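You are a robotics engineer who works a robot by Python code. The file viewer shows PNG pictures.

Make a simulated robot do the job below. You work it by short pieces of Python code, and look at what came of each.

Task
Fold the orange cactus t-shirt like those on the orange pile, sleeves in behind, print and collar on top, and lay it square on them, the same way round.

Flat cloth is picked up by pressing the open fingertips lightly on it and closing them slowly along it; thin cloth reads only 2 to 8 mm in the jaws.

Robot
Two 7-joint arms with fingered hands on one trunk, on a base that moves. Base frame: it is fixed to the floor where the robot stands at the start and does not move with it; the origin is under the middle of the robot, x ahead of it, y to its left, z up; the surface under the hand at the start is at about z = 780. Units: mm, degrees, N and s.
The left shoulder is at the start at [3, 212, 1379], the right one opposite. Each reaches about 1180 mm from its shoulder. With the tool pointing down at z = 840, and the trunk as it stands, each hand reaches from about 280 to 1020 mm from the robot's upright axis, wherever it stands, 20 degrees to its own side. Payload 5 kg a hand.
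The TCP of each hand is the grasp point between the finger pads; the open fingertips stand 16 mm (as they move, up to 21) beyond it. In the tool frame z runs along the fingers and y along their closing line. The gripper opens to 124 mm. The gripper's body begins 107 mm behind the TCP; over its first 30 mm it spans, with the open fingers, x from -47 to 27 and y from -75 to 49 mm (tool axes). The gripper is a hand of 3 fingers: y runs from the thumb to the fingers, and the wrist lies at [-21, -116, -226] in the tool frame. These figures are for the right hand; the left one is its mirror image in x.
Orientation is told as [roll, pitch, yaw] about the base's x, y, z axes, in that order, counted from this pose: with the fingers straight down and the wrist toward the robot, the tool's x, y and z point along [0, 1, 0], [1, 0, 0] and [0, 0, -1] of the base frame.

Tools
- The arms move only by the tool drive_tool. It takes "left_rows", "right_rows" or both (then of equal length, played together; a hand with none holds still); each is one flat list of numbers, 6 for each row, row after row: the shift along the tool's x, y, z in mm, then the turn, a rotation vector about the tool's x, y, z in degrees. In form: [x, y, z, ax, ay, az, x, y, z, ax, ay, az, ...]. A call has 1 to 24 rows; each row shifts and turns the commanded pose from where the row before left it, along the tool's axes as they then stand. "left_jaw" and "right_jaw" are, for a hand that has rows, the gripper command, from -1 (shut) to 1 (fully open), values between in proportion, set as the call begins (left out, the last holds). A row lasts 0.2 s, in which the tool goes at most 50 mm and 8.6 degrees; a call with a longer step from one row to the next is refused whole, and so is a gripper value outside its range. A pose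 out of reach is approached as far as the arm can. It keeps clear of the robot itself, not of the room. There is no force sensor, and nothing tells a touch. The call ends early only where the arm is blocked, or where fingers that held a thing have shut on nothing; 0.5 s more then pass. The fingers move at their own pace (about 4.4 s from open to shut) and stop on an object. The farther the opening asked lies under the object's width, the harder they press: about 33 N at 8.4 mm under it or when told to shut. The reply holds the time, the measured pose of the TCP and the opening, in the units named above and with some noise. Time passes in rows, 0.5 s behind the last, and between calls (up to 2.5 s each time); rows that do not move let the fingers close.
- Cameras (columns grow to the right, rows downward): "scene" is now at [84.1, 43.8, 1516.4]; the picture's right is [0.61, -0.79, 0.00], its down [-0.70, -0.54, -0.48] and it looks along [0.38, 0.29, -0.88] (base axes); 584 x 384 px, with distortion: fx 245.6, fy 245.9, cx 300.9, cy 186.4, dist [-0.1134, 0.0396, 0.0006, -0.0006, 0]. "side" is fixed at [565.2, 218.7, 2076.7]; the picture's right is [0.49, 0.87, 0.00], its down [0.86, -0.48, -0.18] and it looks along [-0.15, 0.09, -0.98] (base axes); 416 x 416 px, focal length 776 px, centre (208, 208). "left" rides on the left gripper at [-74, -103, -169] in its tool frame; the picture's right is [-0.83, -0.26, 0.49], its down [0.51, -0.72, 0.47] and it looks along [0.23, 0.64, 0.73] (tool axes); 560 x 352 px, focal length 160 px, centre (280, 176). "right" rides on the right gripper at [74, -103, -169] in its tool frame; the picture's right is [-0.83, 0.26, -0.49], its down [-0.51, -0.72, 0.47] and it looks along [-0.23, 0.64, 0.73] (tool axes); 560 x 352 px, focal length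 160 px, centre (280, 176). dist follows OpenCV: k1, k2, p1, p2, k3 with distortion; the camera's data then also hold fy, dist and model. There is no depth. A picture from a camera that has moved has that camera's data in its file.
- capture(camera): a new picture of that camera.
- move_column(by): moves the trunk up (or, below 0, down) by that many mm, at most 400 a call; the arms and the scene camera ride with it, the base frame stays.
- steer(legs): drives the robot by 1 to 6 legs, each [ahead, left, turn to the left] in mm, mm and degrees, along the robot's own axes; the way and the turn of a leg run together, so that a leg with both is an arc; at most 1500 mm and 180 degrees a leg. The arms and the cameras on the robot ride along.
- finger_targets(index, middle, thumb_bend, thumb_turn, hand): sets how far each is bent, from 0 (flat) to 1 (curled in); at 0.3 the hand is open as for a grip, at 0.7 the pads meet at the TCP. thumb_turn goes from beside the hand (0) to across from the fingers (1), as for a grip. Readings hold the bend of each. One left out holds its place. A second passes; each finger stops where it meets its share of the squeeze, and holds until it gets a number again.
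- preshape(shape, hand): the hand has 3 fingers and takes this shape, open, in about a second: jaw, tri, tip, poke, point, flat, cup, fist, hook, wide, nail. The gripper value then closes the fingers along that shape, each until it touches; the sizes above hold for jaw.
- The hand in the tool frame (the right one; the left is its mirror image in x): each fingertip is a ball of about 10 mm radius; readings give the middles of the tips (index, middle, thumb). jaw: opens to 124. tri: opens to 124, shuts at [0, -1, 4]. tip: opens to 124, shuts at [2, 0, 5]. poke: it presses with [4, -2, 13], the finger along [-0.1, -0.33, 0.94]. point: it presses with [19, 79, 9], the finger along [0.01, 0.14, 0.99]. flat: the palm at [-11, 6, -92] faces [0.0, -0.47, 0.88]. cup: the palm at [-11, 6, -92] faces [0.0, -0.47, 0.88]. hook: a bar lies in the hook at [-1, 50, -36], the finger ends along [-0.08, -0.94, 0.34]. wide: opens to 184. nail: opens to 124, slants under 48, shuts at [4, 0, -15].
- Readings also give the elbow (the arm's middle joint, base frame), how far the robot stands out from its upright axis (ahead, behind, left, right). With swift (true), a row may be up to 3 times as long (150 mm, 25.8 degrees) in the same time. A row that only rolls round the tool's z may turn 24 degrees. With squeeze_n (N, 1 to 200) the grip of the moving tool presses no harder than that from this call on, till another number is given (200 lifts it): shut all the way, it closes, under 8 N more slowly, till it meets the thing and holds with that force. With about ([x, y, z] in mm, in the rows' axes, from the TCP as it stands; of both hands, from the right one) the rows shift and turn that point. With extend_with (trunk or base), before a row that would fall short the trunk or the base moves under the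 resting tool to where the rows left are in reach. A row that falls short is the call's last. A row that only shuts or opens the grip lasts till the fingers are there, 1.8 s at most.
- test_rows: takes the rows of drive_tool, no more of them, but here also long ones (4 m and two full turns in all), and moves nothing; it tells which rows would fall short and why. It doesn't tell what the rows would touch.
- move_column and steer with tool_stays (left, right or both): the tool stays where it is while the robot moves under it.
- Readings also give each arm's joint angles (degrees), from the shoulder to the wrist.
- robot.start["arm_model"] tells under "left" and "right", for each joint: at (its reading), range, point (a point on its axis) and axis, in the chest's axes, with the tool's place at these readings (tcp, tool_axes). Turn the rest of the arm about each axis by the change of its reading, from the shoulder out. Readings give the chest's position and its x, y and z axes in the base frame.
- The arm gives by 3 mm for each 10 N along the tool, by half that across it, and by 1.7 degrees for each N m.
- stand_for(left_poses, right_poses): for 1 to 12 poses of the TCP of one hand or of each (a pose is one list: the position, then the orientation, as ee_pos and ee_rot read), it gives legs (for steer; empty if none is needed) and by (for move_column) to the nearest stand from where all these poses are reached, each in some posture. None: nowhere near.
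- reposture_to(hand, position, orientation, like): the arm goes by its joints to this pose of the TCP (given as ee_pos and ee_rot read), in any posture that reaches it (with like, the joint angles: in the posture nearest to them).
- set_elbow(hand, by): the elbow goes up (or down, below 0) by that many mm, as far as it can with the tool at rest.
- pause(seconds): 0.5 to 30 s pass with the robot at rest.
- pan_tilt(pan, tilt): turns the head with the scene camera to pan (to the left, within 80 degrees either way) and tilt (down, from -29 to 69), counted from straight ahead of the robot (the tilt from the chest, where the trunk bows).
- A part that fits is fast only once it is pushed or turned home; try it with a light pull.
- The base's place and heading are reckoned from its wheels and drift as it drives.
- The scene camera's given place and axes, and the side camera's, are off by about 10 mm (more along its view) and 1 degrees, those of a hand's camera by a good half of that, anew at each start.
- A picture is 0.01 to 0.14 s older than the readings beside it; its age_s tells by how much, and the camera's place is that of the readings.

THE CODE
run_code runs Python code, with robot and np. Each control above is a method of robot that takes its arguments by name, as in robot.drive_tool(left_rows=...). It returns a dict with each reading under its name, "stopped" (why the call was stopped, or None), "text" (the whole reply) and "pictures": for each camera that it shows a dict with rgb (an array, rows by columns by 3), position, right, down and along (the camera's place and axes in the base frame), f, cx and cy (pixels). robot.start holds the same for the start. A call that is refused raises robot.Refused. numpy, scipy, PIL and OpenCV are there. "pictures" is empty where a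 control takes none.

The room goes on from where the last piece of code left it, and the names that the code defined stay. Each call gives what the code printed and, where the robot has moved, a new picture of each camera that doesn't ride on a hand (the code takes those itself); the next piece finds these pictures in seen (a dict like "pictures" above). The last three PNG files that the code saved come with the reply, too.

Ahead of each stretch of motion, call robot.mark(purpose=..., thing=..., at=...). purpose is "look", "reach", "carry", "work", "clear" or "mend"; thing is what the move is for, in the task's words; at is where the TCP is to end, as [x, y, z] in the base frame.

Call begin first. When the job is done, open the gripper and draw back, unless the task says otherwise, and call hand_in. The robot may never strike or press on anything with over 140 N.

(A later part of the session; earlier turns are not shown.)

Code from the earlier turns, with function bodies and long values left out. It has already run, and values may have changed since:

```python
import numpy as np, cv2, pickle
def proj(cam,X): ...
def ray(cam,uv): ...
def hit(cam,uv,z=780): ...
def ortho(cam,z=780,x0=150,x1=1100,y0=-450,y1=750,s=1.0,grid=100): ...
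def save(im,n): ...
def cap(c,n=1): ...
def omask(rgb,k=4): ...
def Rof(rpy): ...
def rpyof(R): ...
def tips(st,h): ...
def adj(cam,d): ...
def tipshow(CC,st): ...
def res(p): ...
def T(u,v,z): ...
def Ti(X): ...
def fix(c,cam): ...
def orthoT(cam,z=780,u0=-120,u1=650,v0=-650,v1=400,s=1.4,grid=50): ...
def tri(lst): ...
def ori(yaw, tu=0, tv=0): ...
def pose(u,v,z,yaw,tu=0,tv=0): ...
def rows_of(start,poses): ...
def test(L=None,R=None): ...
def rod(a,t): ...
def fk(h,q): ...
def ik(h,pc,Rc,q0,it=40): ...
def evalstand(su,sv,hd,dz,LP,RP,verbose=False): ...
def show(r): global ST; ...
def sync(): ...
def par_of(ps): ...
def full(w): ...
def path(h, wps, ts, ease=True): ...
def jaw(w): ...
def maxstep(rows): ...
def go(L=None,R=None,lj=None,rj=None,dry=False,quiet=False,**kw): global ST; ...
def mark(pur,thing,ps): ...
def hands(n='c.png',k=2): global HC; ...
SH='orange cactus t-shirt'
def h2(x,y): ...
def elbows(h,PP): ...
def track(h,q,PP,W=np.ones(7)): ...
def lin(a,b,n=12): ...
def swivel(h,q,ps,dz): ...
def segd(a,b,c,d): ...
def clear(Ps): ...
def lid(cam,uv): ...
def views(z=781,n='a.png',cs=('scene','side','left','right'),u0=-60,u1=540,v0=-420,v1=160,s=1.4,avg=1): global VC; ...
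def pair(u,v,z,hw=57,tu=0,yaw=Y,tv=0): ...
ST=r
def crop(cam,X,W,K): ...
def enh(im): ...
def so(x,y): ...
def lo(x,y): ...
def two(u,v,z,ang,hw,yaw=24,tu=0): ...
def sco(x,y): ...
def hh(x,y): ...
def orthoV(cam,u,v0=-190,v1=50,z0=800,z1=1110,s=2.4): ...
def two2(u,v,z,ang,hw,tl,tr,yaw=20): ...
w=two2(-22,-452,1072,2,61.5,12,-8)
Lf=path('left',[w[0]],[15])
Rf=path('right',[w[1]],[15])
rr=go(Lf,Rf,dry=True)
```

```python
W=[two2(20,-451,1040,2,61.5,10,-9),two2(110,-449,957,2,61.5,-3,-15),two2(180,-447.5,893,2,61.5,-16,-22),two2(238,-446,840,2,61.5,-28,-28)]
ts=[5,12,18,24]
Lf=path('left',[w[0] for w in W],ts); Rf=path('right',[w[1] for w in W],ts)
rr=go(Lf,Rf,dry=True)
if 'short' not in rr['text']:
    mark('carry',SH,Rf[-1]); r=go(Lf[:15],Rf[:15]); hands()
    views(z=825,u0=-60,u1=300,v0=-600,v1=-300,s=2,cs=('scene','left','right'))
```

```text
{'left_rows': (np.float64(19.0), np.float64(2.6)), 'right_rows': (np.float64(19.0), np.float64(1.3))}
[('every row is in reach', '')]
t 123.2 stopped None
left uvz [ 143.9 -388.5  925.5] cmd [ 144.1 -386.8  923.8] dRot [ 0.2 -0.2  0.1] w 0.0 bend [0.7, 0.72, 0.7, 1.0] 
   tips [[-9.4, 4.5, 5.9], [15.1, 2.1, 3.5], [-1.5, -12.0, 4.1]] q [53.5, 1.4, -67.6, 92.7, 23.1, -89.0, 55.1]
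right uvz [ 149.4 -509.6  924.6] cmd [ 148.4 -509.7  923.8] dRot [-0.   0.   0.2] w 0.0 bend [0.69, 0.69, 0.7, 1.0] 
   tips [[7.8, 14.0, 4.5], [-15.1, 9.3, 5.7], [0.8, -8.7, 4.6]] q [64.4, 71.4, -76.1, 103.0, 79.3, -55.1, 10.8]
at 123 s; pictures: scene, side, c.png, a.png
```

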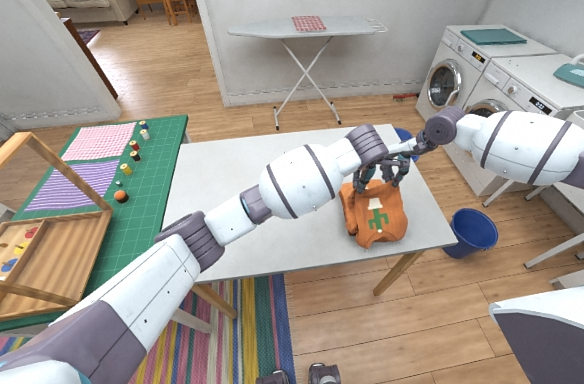

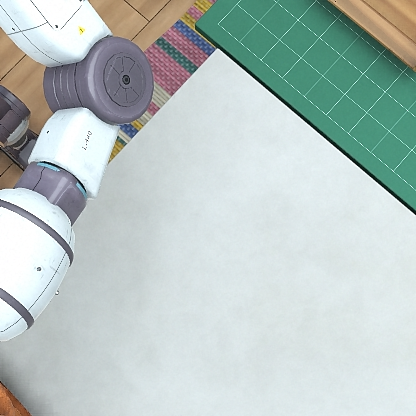

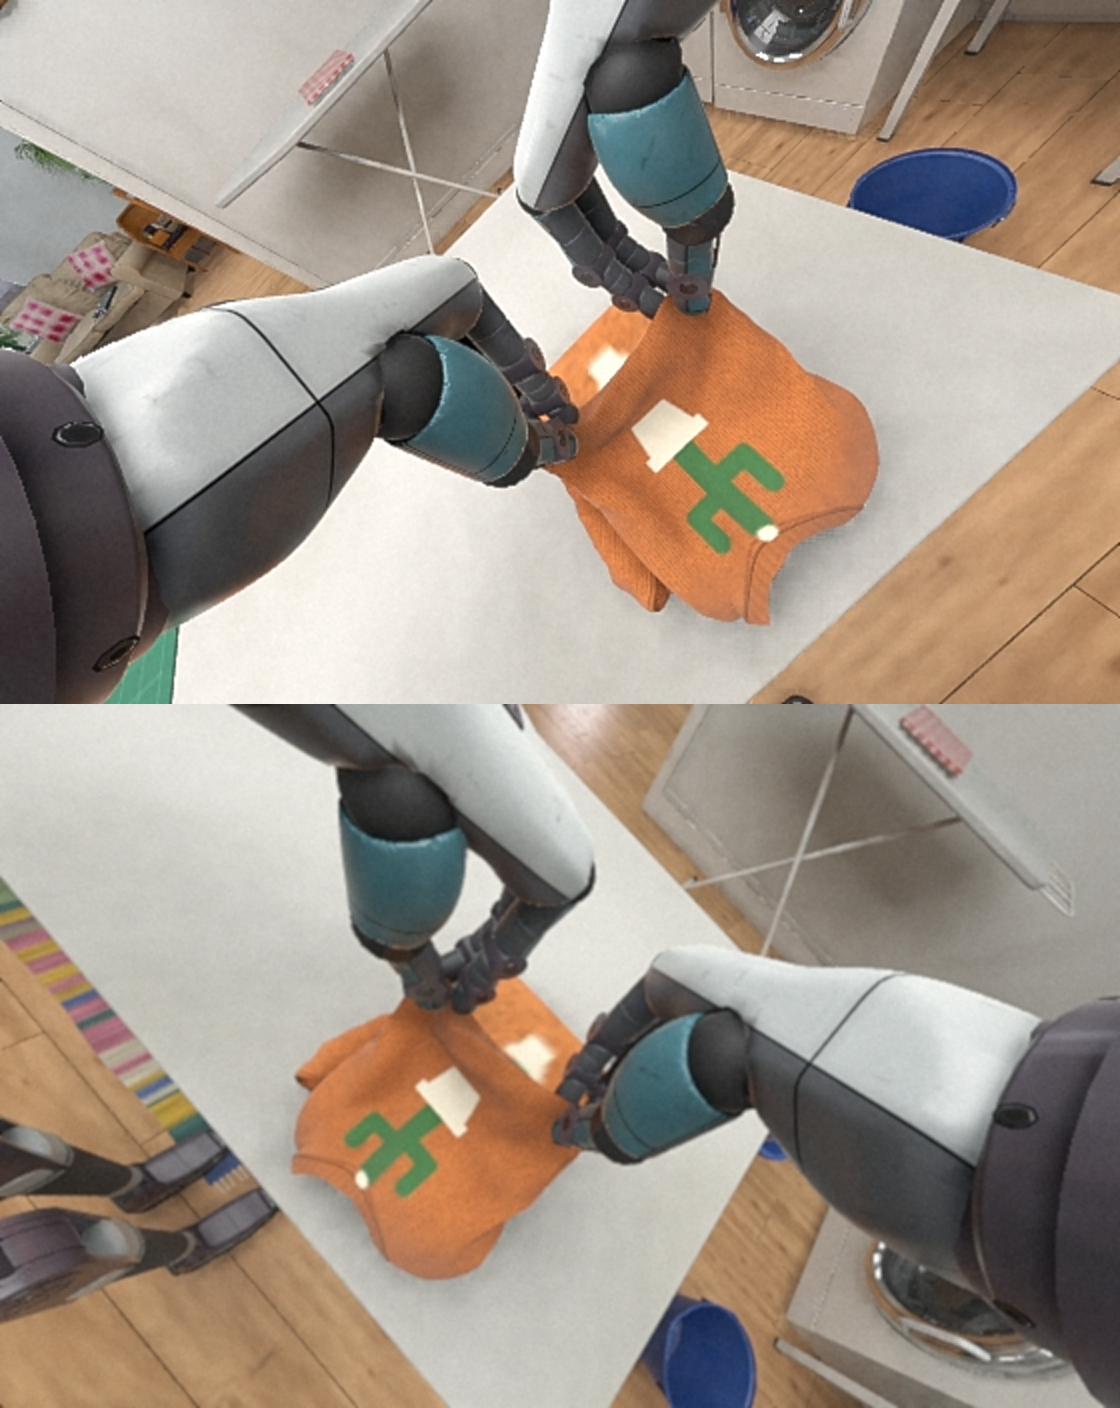

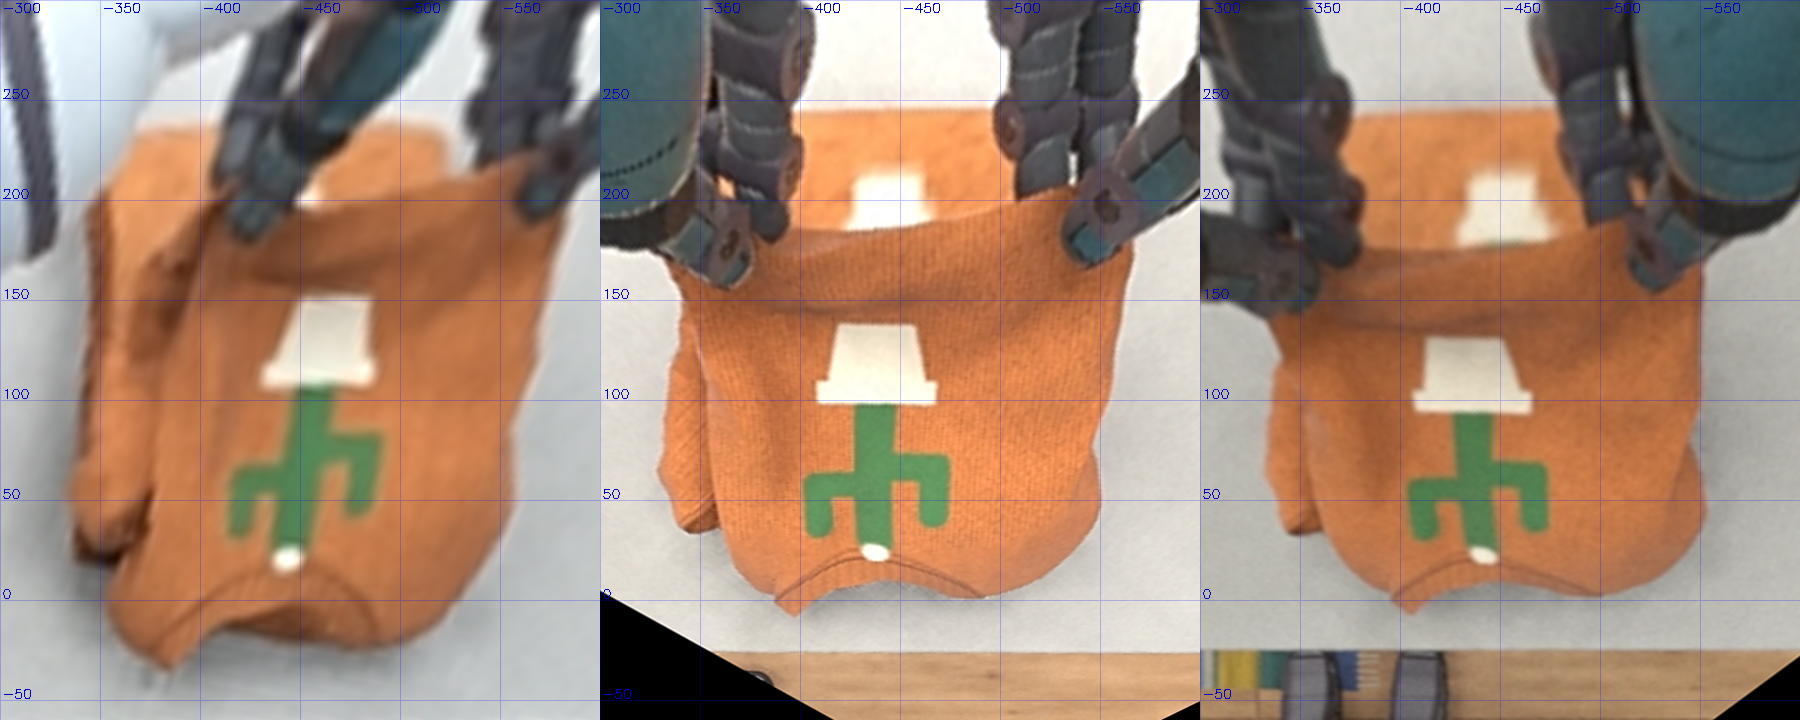

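```python
cl,cr,cs=VC['left'],VC['right'],VC['scene']
def op(cam,x,y,k,z=825,u1=300,v1=-300,s=2): return proj(cam,T(u1-y/s,v1-(x-600*k)/s,z))-.5
for nm,pp in {'dot':((287,559),(875,552),(1482,554)),'potbL':((302,297),(837,324),(1427,337)),'potbR':((370,297),(915,324),(1503,339)),'colL':((170,668),(795,615),(1412,613)),'hemcorner':((110,545),(700,531),(1300,533))}.items():
    lst=[(c_,op(c_,*q_,k)) for k,(c_,q_) in enumerate(zip((cs,cl,cr),pp))]
    X=tri(lst); print(nm,Ti(X).round(),[(proj(c_,X)-.5-q_).round(1).tolist() for c_,q_ in lst])
save(crop(fix('scene',cap('scene',5)),T(100,-450,840),50,10),'a.png')
```

```text
dot [  22. -441.  825.] [[-1.0, -0.3], [2.7, -0.6], [-0.4, 0.1]]
potbL [ 121. -425.  878.] [[-1.1, -0.8], [2.8, -1.0], [-1.3, 0.3]]
potbR [ 121. -456.  877.] [[-1.2, -0.7], [2.8, -0.8], [-0.8, 0.3]]
colL [ -18. -396.  787.] [[-0.8, -0.3], [2.7, 0.0], [-0.2, -0.3]]
hemcorner [  32. -352.  825.] [[-1.3, -1.0], [2.3, 0.9], [-0.2, 1.5]]
at 123 s; pictures: a.png
```

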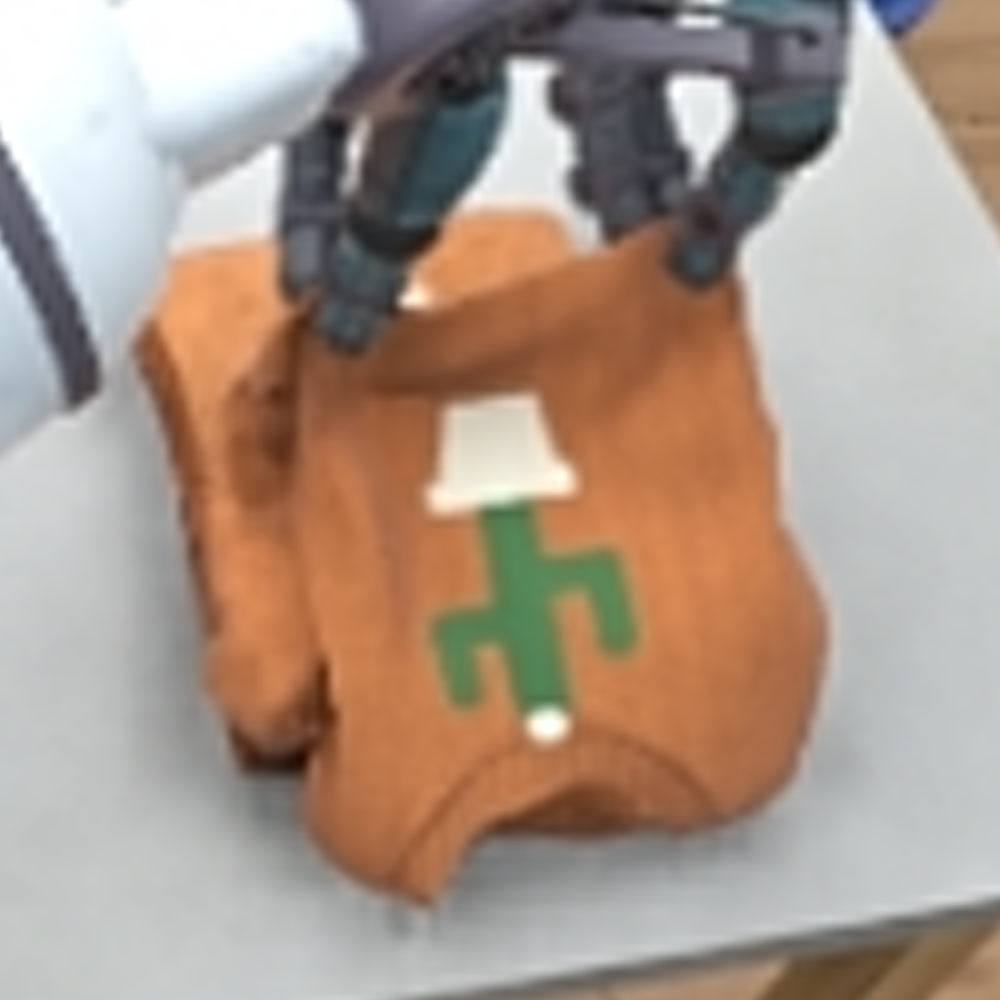

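```python
W=[two2(205,-448,885,2,61.5,-20,-24),two2(248,-447,846,2,61.5,-30,-30)]
ts=[7,15]
Lf=path('left',[w[0] for w in W],ts); Rf=path('right',[w[1] for w in W],ts)
rr=go(Lf,Rf,dry=True)
if 'short' not in rr['text']:
    mark('carry',SH,Rf[-1]); r=go(Lf,Rf); hands()
    views(z=828,u0=-60,u1=300,v0=-600,v1=-300,s=2,cs=('scene','left','right'))
    save(crop(fix('scene',cap('scene',5)),T(130,-450,830),50,10),'b.png')
```

```text
{'left_rows': (np.float64(13.4), np.float64(2.0)), 'right_rows': (np.float64(13.4), np.float64(1.1))}
[('every row is in reach', '')]
t 126.9 stopped None
left uvz [ 246.2 -387.3  847. ] cmd [ 245.9 -385.5  846. ] dRot [ 0.1  0.1 -0.1] w 0.0 bend [0.7, 0.72, 0.7, 1.0] 
   tips [[-9.4, 4.5, 5.9], [15.1, 2.5, 2.5], [-1.5, -12.0, 4.1]] q [67.2, -5.5, -75.2, 53.1, 57.5, -73.4, 40.7]
right uvz [ 250.5 -508.2  846.6] cmd [ 250.1 -508.5  846. ] dRot [ 0.  -0.1  0.1] w 0.0 bend [0.69, 0.7, 0.7, 1.0] 
   tips [[8.1, 12.8, 4.3], [-15.1, 9.3, 5.7], [0.8, -8.7, 4.6]] q [66.5, 52.0, -76.5, 72.0, 87.3, -65.2, -2.8]
at 127 s; pictures: scene, side, c.png, a.png, b.png
```

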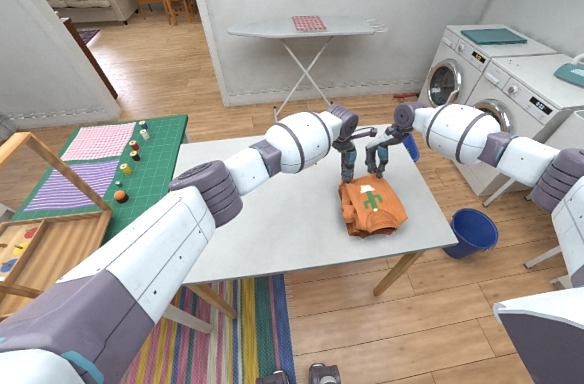

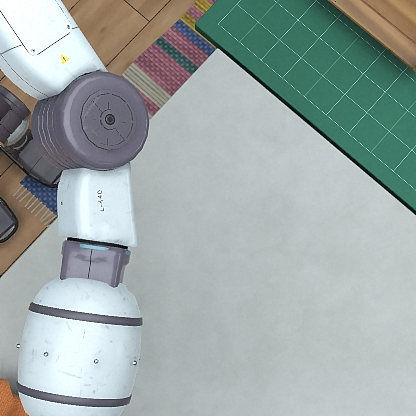

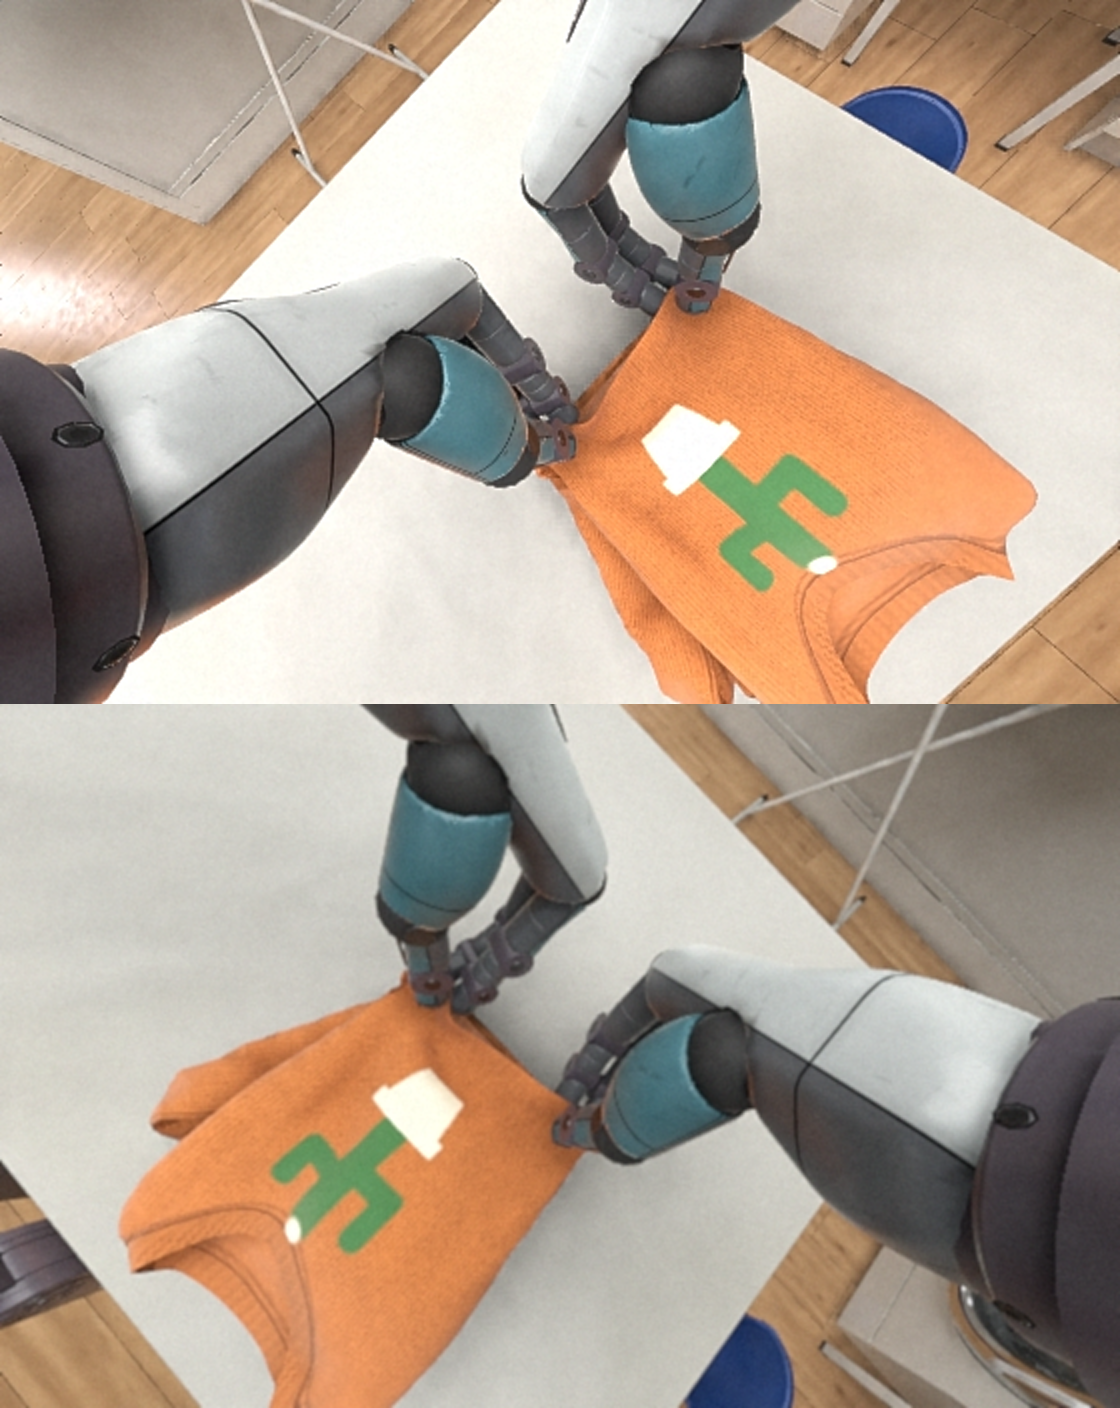

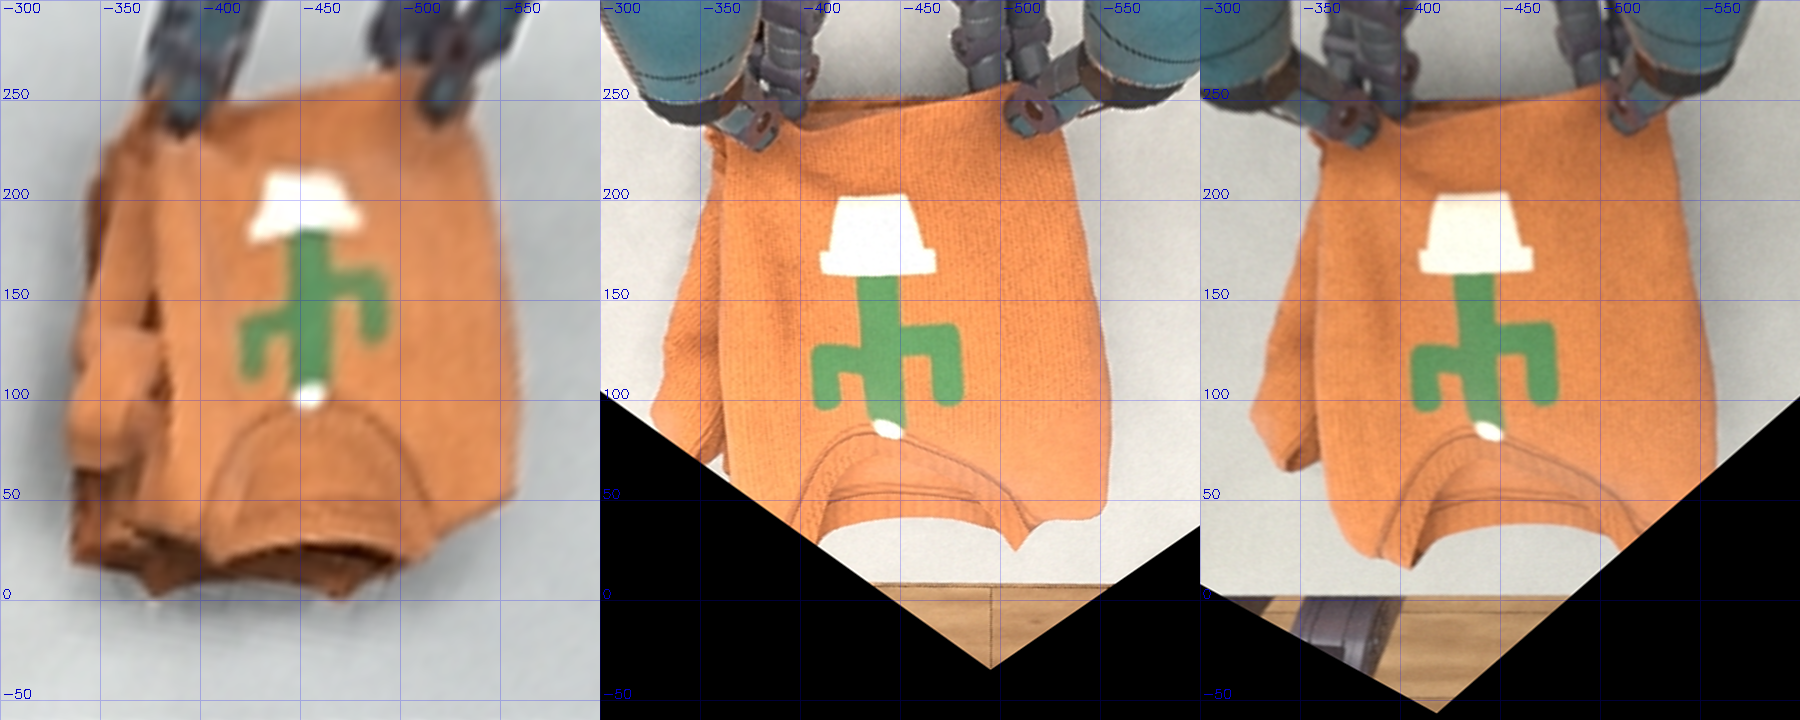

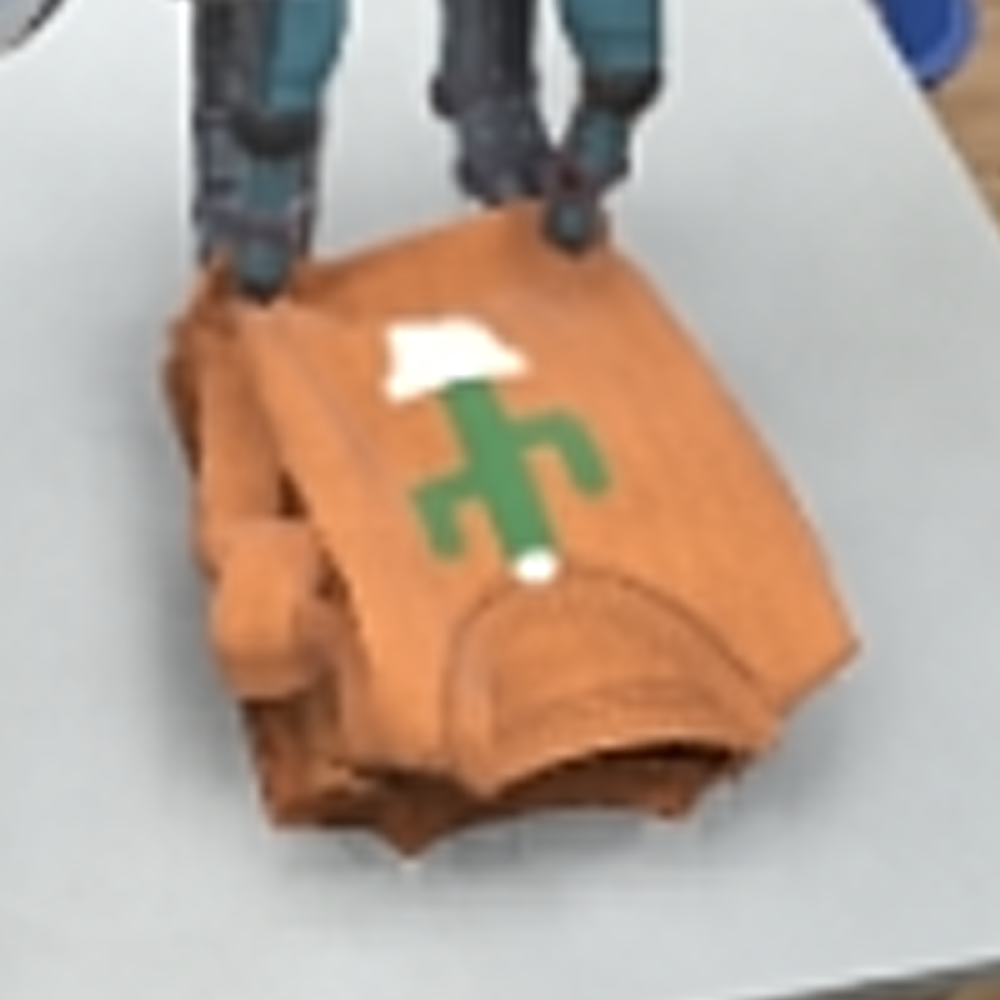

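```python
cl,cr,cs=VC['left'],VC['right'],VC['scene']
def meas(dct,z):
  for nm,pp in dct.items():
    lst=[(c_,op(c_,*q_,k,z=z)) for k,(c_,q_) in enumerate(zip((cs,cl,cr),pp)) if q_ is not None]
    X=tri(lst); print(nm,Ti(X).round(),[(proj(c_,X)-.5-q_).round(1).tolist() for c_,q_ in lst])
meas({'dot':((309,395),(888,429),(1489,431)),'potbL':((267,174),(839,196),(1436,194)),'potbR':((340,174),(906,195),(1507,192)),'potL':((250,240),(821,275),(1420,272)),'potR':((362,228),(936,273),(1533,271)),'armL':((252,378),(826,408),(1426,410)),'armR':((376,343),(950,404),(1545,404)),'colL':((215,567),None,(1410,569)),'colR':((412,565),(1016,551),None),'shR':((518,492),(1106,516),None),'hemcorner':((95,468),None,(1290,470)),'hemcorner2':((68,435),(651,413),(1250,415))},828)
```

```text
dot [  94. -446.  843.] [[-0.6, 0.1], [2.8, -1.0], [-0.3, -0.9]]
potbL [ 203. -423.  844.] [[-1.1, -0.3], [2.2, -1.2], [-0.5, 1.1]]
potbR [ 204. -456.  844.] [[-1.8, -0.3], [3.5, -2.3], [-0.8, 1.6]]
potL [ 168. -415.  847.] [[-0.7, -0.1], [1.9, -1.7], [-1.1, 0.1]]
potR [ 170. -467.  851.] [[-0.7, 0.1], [2.2, -1.8], [-0.8, -0.1]]
armL [ 103. -417.  842.] [[-0.9, -0.1], [3.1, -0.8], [-0.1, -0.1]]
armR [ 112. -473.  854.] [[-0.7, 0.1], [2.8, -1.4], [-0.5, -0.5]]
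colL [  16. -406.  829.] [[-0.3, -0.0], [-0.1, 0.9]]
colR [  20. -509.  823.] [[0.2, -0.0], [-0.6, 0.1]]
shR [  49. -551.  837.] [[-0.7, 0.3], [3.2, -1.0]]
hemcorner [  66. -346.  829.] [[-0.2, -0.1], [-0.0, 0.6]]
hemcorner2 [  89. -328.  826.] [[-2.3, -1.2], [3.9, 0.3], [0.7, 3.6]]
at 127 s; pictures: none, as the robot has not moved
```

```python
VS={c:fix(c,cap(c,6)) for c in('scene','left','right','side')}
X=T(110,-352,826)
save(np.vstack([np.hstack([enh(crop(VS['scene'],X,30,12)),enh(crop(VS['right'],X,45,8))]),np.hstack([enh(crop(VS['left'],X,60,6)),enh(crop(VS['side'],X,45,8))])]),'a.png')
```

```text
at 127 s; pictures: a.png
```

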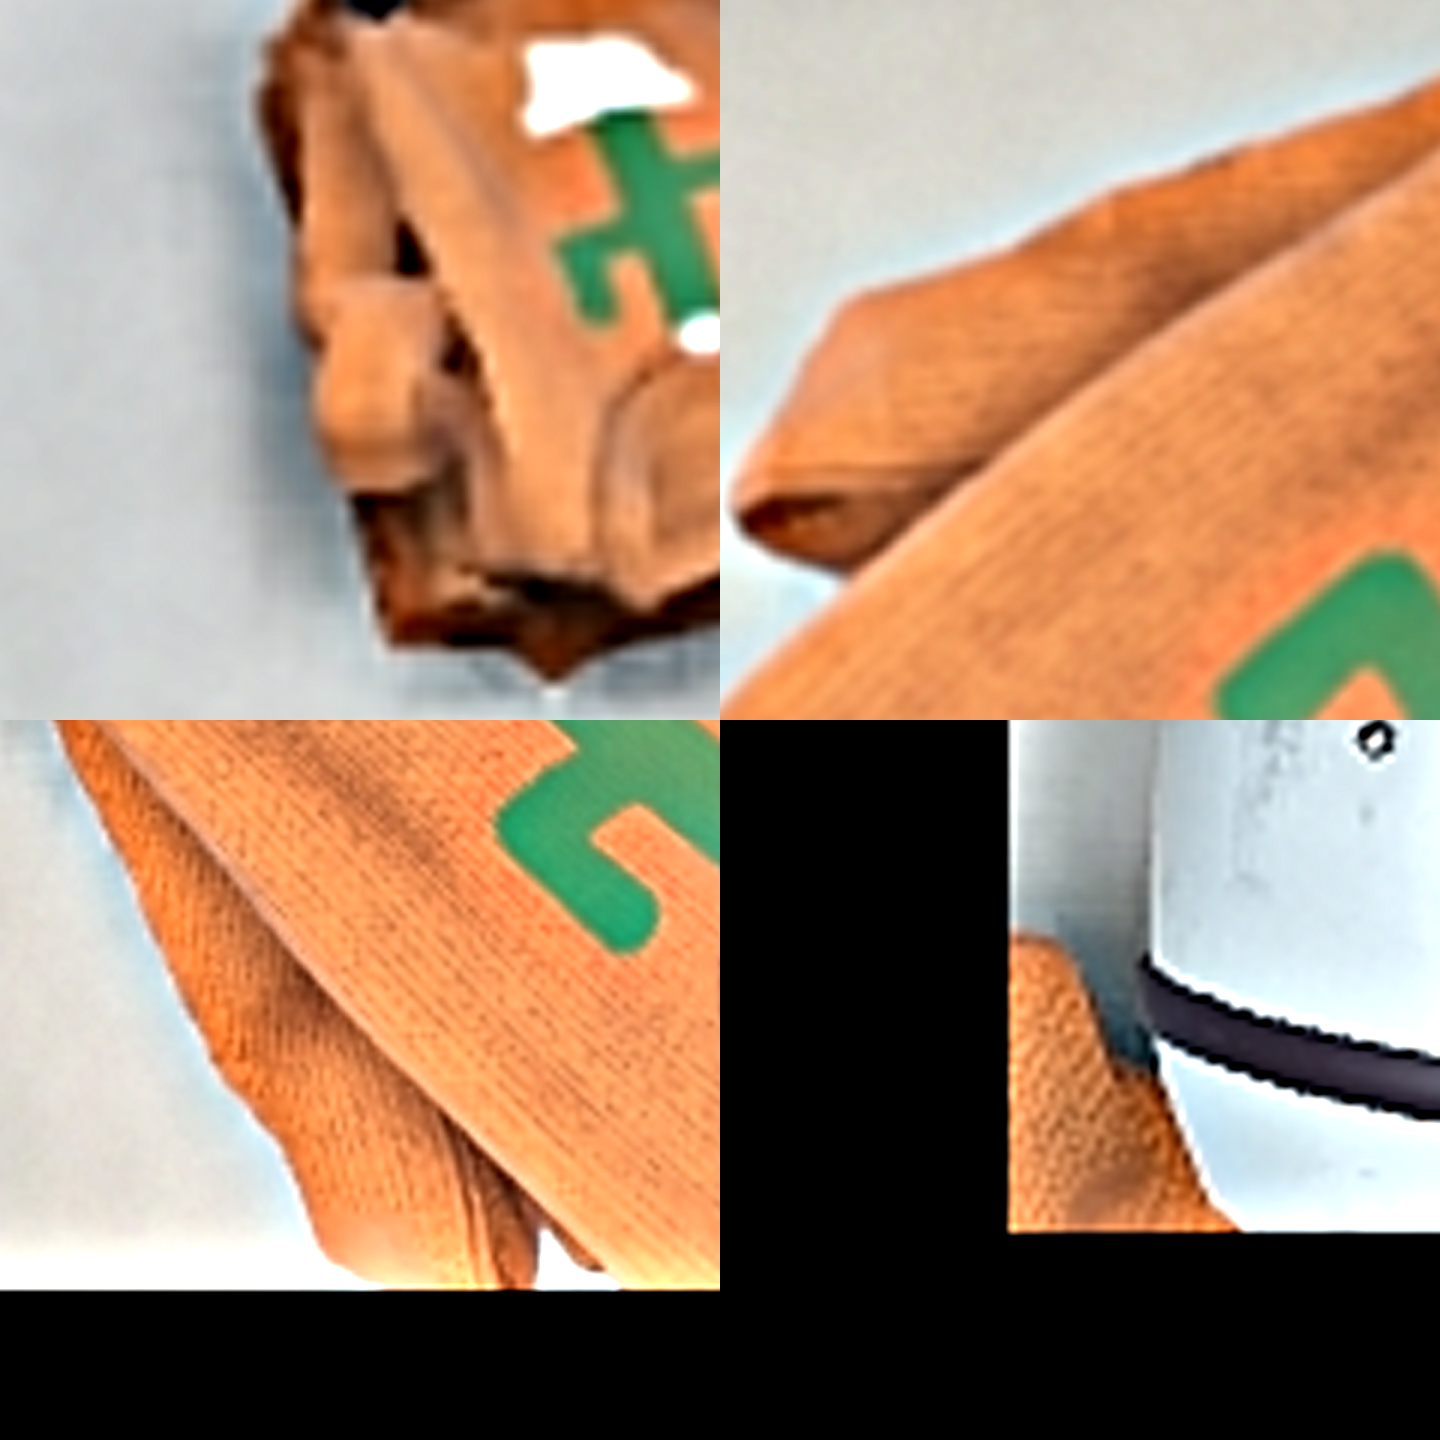

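```python
W=[two2(249,-447,845,2,61.5,-30,-30),two2(260,-447,848,2,62.5,-30,-30),two2(282,-447,890,2,66,-24,-24),two2(275,-440,935,2,85,-12,-12)]
ts=[1,7,12,17]
Lf=path('left',[w[0] for w in W],ts); Rf=path('right',[w[1] for w in W],ts)
rr=go(Lf,Rf,dry=True)
if 'short' not in rr['text']:
    mark('clear',SH,Rf[-1]); r=go(Lf,Rf,34,34); hands()
    views(z=835,u0=-30,u1=300,v0=-600,v1=-300,s=2,cs=('scene','left','right'),avg=2)
    save(crop(fix('scene',cap('scene',5)),T(130,-450,830),50,10),'b.png')
```

```text
{'left_rows': (np.float64(13.7), np.float64(3.2)), 'right_rows': (np.float64(12.3), np.float64(3.2))}
[('every row is in reach', '')]
t 131.2 stopped None
left uvz [ 272.9 -355.4  936.2] cmd [ 272.  -355.1  935. ] dRot [-0.2 -0.2  0.1] w 36.0 bend [0.59, 0.59, 0.58, 1.0] 
   tips [[-8.9, 27.7, 4.9], [16.1, 26.3, 4.0], [-0.1, -28.1, 2.3]] q [77.7, 5.2, -87.9, 75.3, 52.0, -67.7, 58.3]
right uvz [ 278.7 -525.5  936.2] cmd [ 278.  -524.9  935. ] dRot [ 0.   0.1 -0. ] w 35.6 bend [0.59, 0.59, 0.58, 1.0] 
   tips [[8.9, 27.7, 5.3], [-15.8, 27.0, 3.6], [0.5, -28.0, 2.5]] q [67.8, 61.3, -73.3, 85.8, 81.0, -54.2, 1.5]
at 131 s; pictures: scene, side, c.png, a.png, b.png
```

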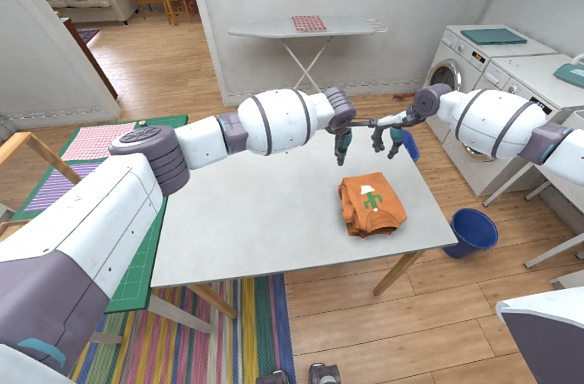

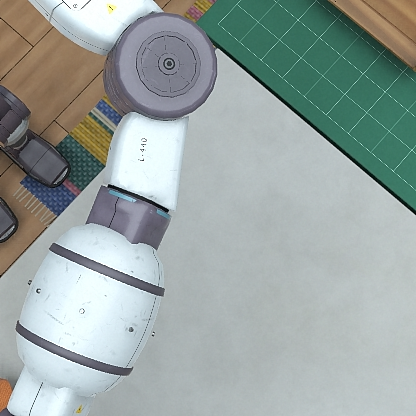

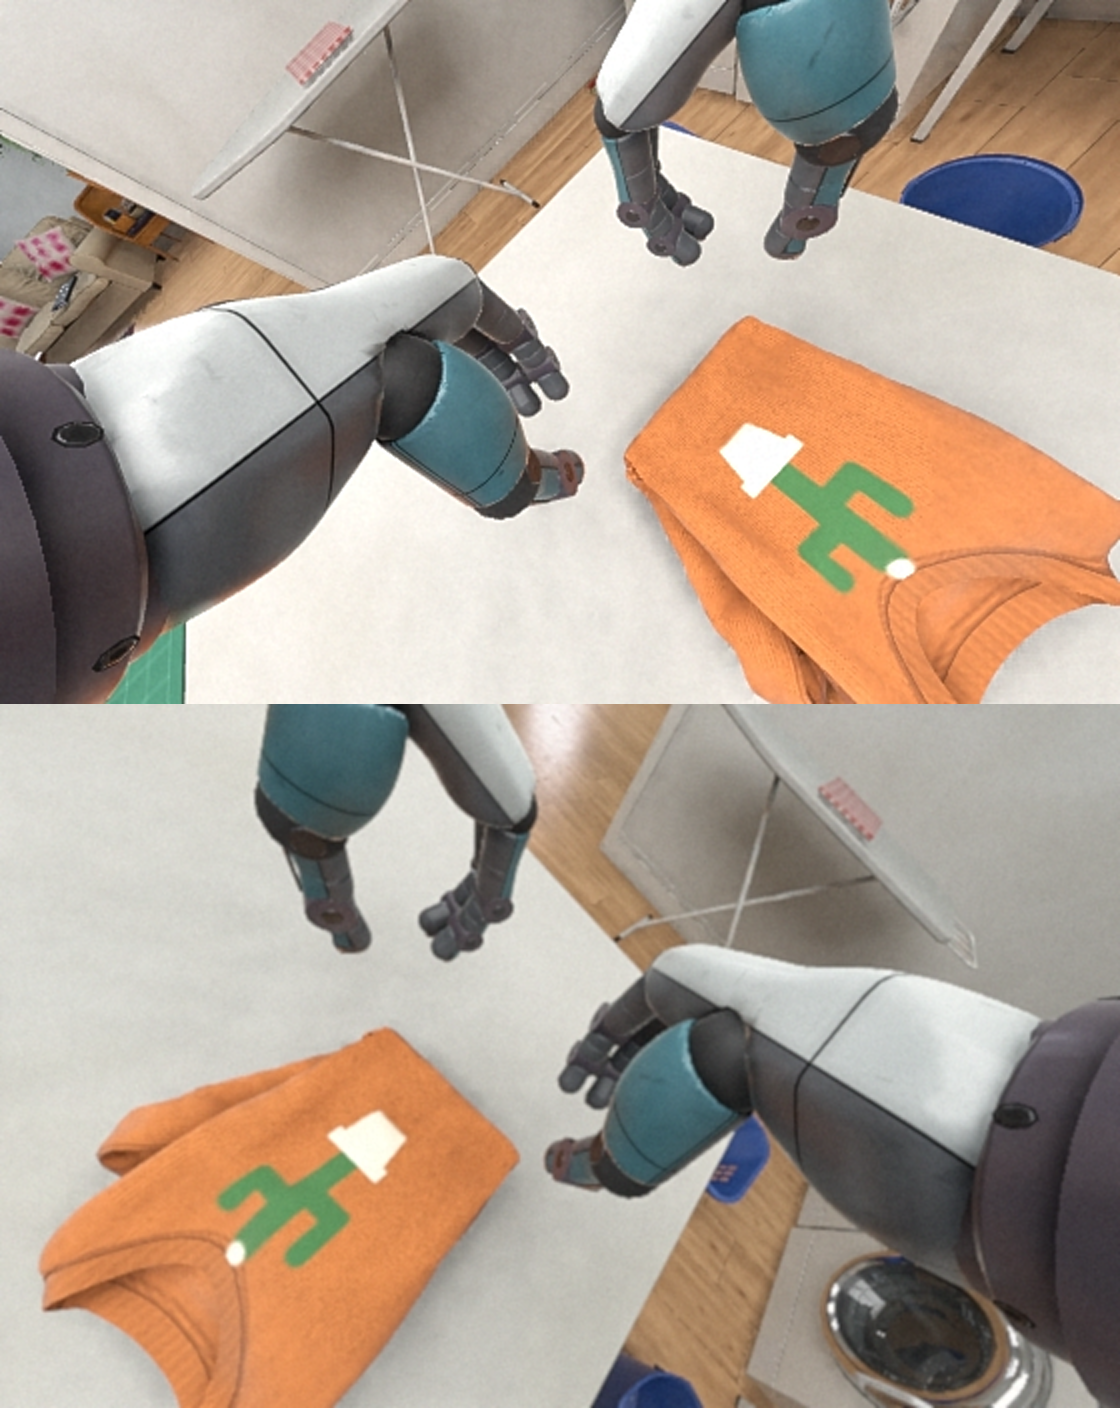

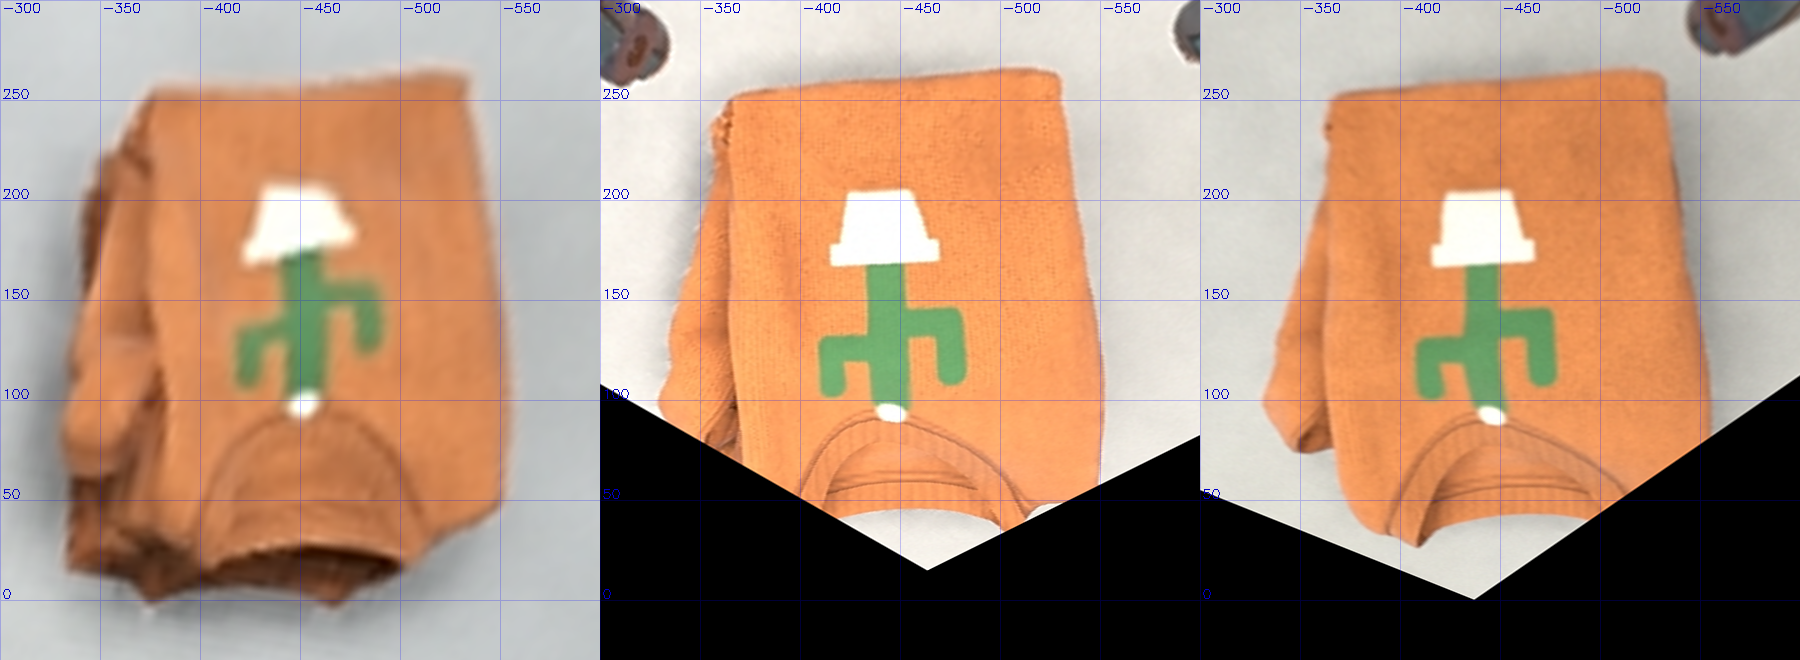

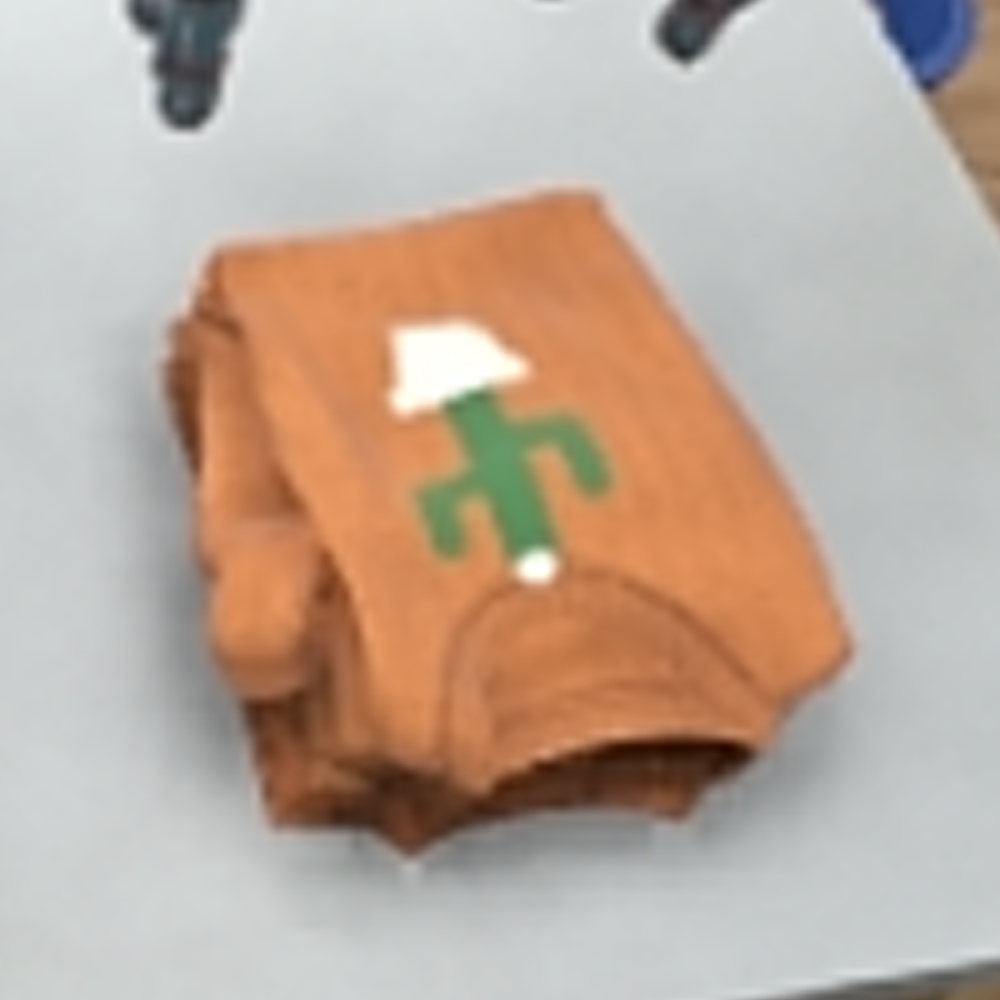

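```python
Lf=path('left',[(160,-285,890,0,0,-12),(121,-300,830,8,0,-15),(120,-310,827,8,0,-15),(120,-347,827,8,0,-15)],[8,14,16,23])
Rf=path('right',[(200,-620,1000,22,0,0),(200,-620,1000,22,0,0)],[12,23])
rr=go(Lf,Rf,dry=True)
o=track('left',ST['left_joint angles'],Lf); print([x[0].round().tolist() for x in o[2::4]],[x[1][3].round().tolist() for x in o[2::4]])
if 'short' not in rr['text']:
    mark('mend',SH+', hem corner',Lf[-1]); r=go(Lf[:15],Rf[:15],None,124); hands(); print(Ti(r['left_elbow']))
    views(z=826,u0=-30,u1=300,v0=-560,v1=-260,s=2,cs=('scene','left','side'),avg=2)
    print([Ti(t).round() for t in tips(ST,'left')])
```

```text
{'left_rows': (np.float64(24.0), np.float64(4.1)), 'right_rows': (np.float64(17.2), np.float64(1.5))}
[('every row is in reach', '')]
[[76.0, 10.0, -89.0, 86.0, 44.0, -69.0, 70.0], [68.0, 19.0, -91.0, 103.0, 24.0, -75.0, 93.0], [63.0, 18.0, -91.0, 105.0, 18.0, -78.0, 103.0], [60.0, 16.0, -92.0, 103.0, 15.0, -79.0, 106.0], [60.0, 13.0, -92.0, 100.0, 15.0, -79.0, 106.0], [60.0, 11.0, -92.0, 98.0, 15.0, -79.0, 106.0]] [[31.0, 147.0, 1207.0], [-7.0, 216.0, 1155.0], [-30.0, 214.0, 1116.0], [-41.0, 197.0, 1095.0], [-37.0, 172.0, 1092.0], [-36.0, 155.0, 1090.0]]
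t 134.6 stopped None
left uvz [ 120.2 -305.8  828.8] cmd [ 120.3 -304.6  827.9] dRot [-0.1  0.1 -0.2] w 36.0 bend [0.59, 0.59, 0.58, 1.0] 
   tips [[-8.9, 27.7, 4.9], [16.1, 26.3, 4.0], [-0.1, -28.1, 2.3]] q [59.1, 16.3, -91.0, 102.4, 15.4, -78.6, 105.2]
right uvz [ 200.4 -620.8 1000.5] cmd [ 200. -620. 1000.] dRot [ 0.  -0.1  0. ] w 118.8 bend [0.3, 0.3, 0.33, 0.97] 
   tips [[9.4, 71.4, 3.9], [-15.7, 71.3, 5.5], [0.5, -71.9, 1.4]] q [62.5, 80.7, -69.9, 100.2, 84.6, -40.4, -3.9]
[ -43.99562113  196.10821568 1091.9       ]
[array([ 149., -312.,  825.]), array([ 144., -288.,  820.]), array([  92., -310.,  828.])]
at 135 s; pictures: scene, side, c.png, a.png
```

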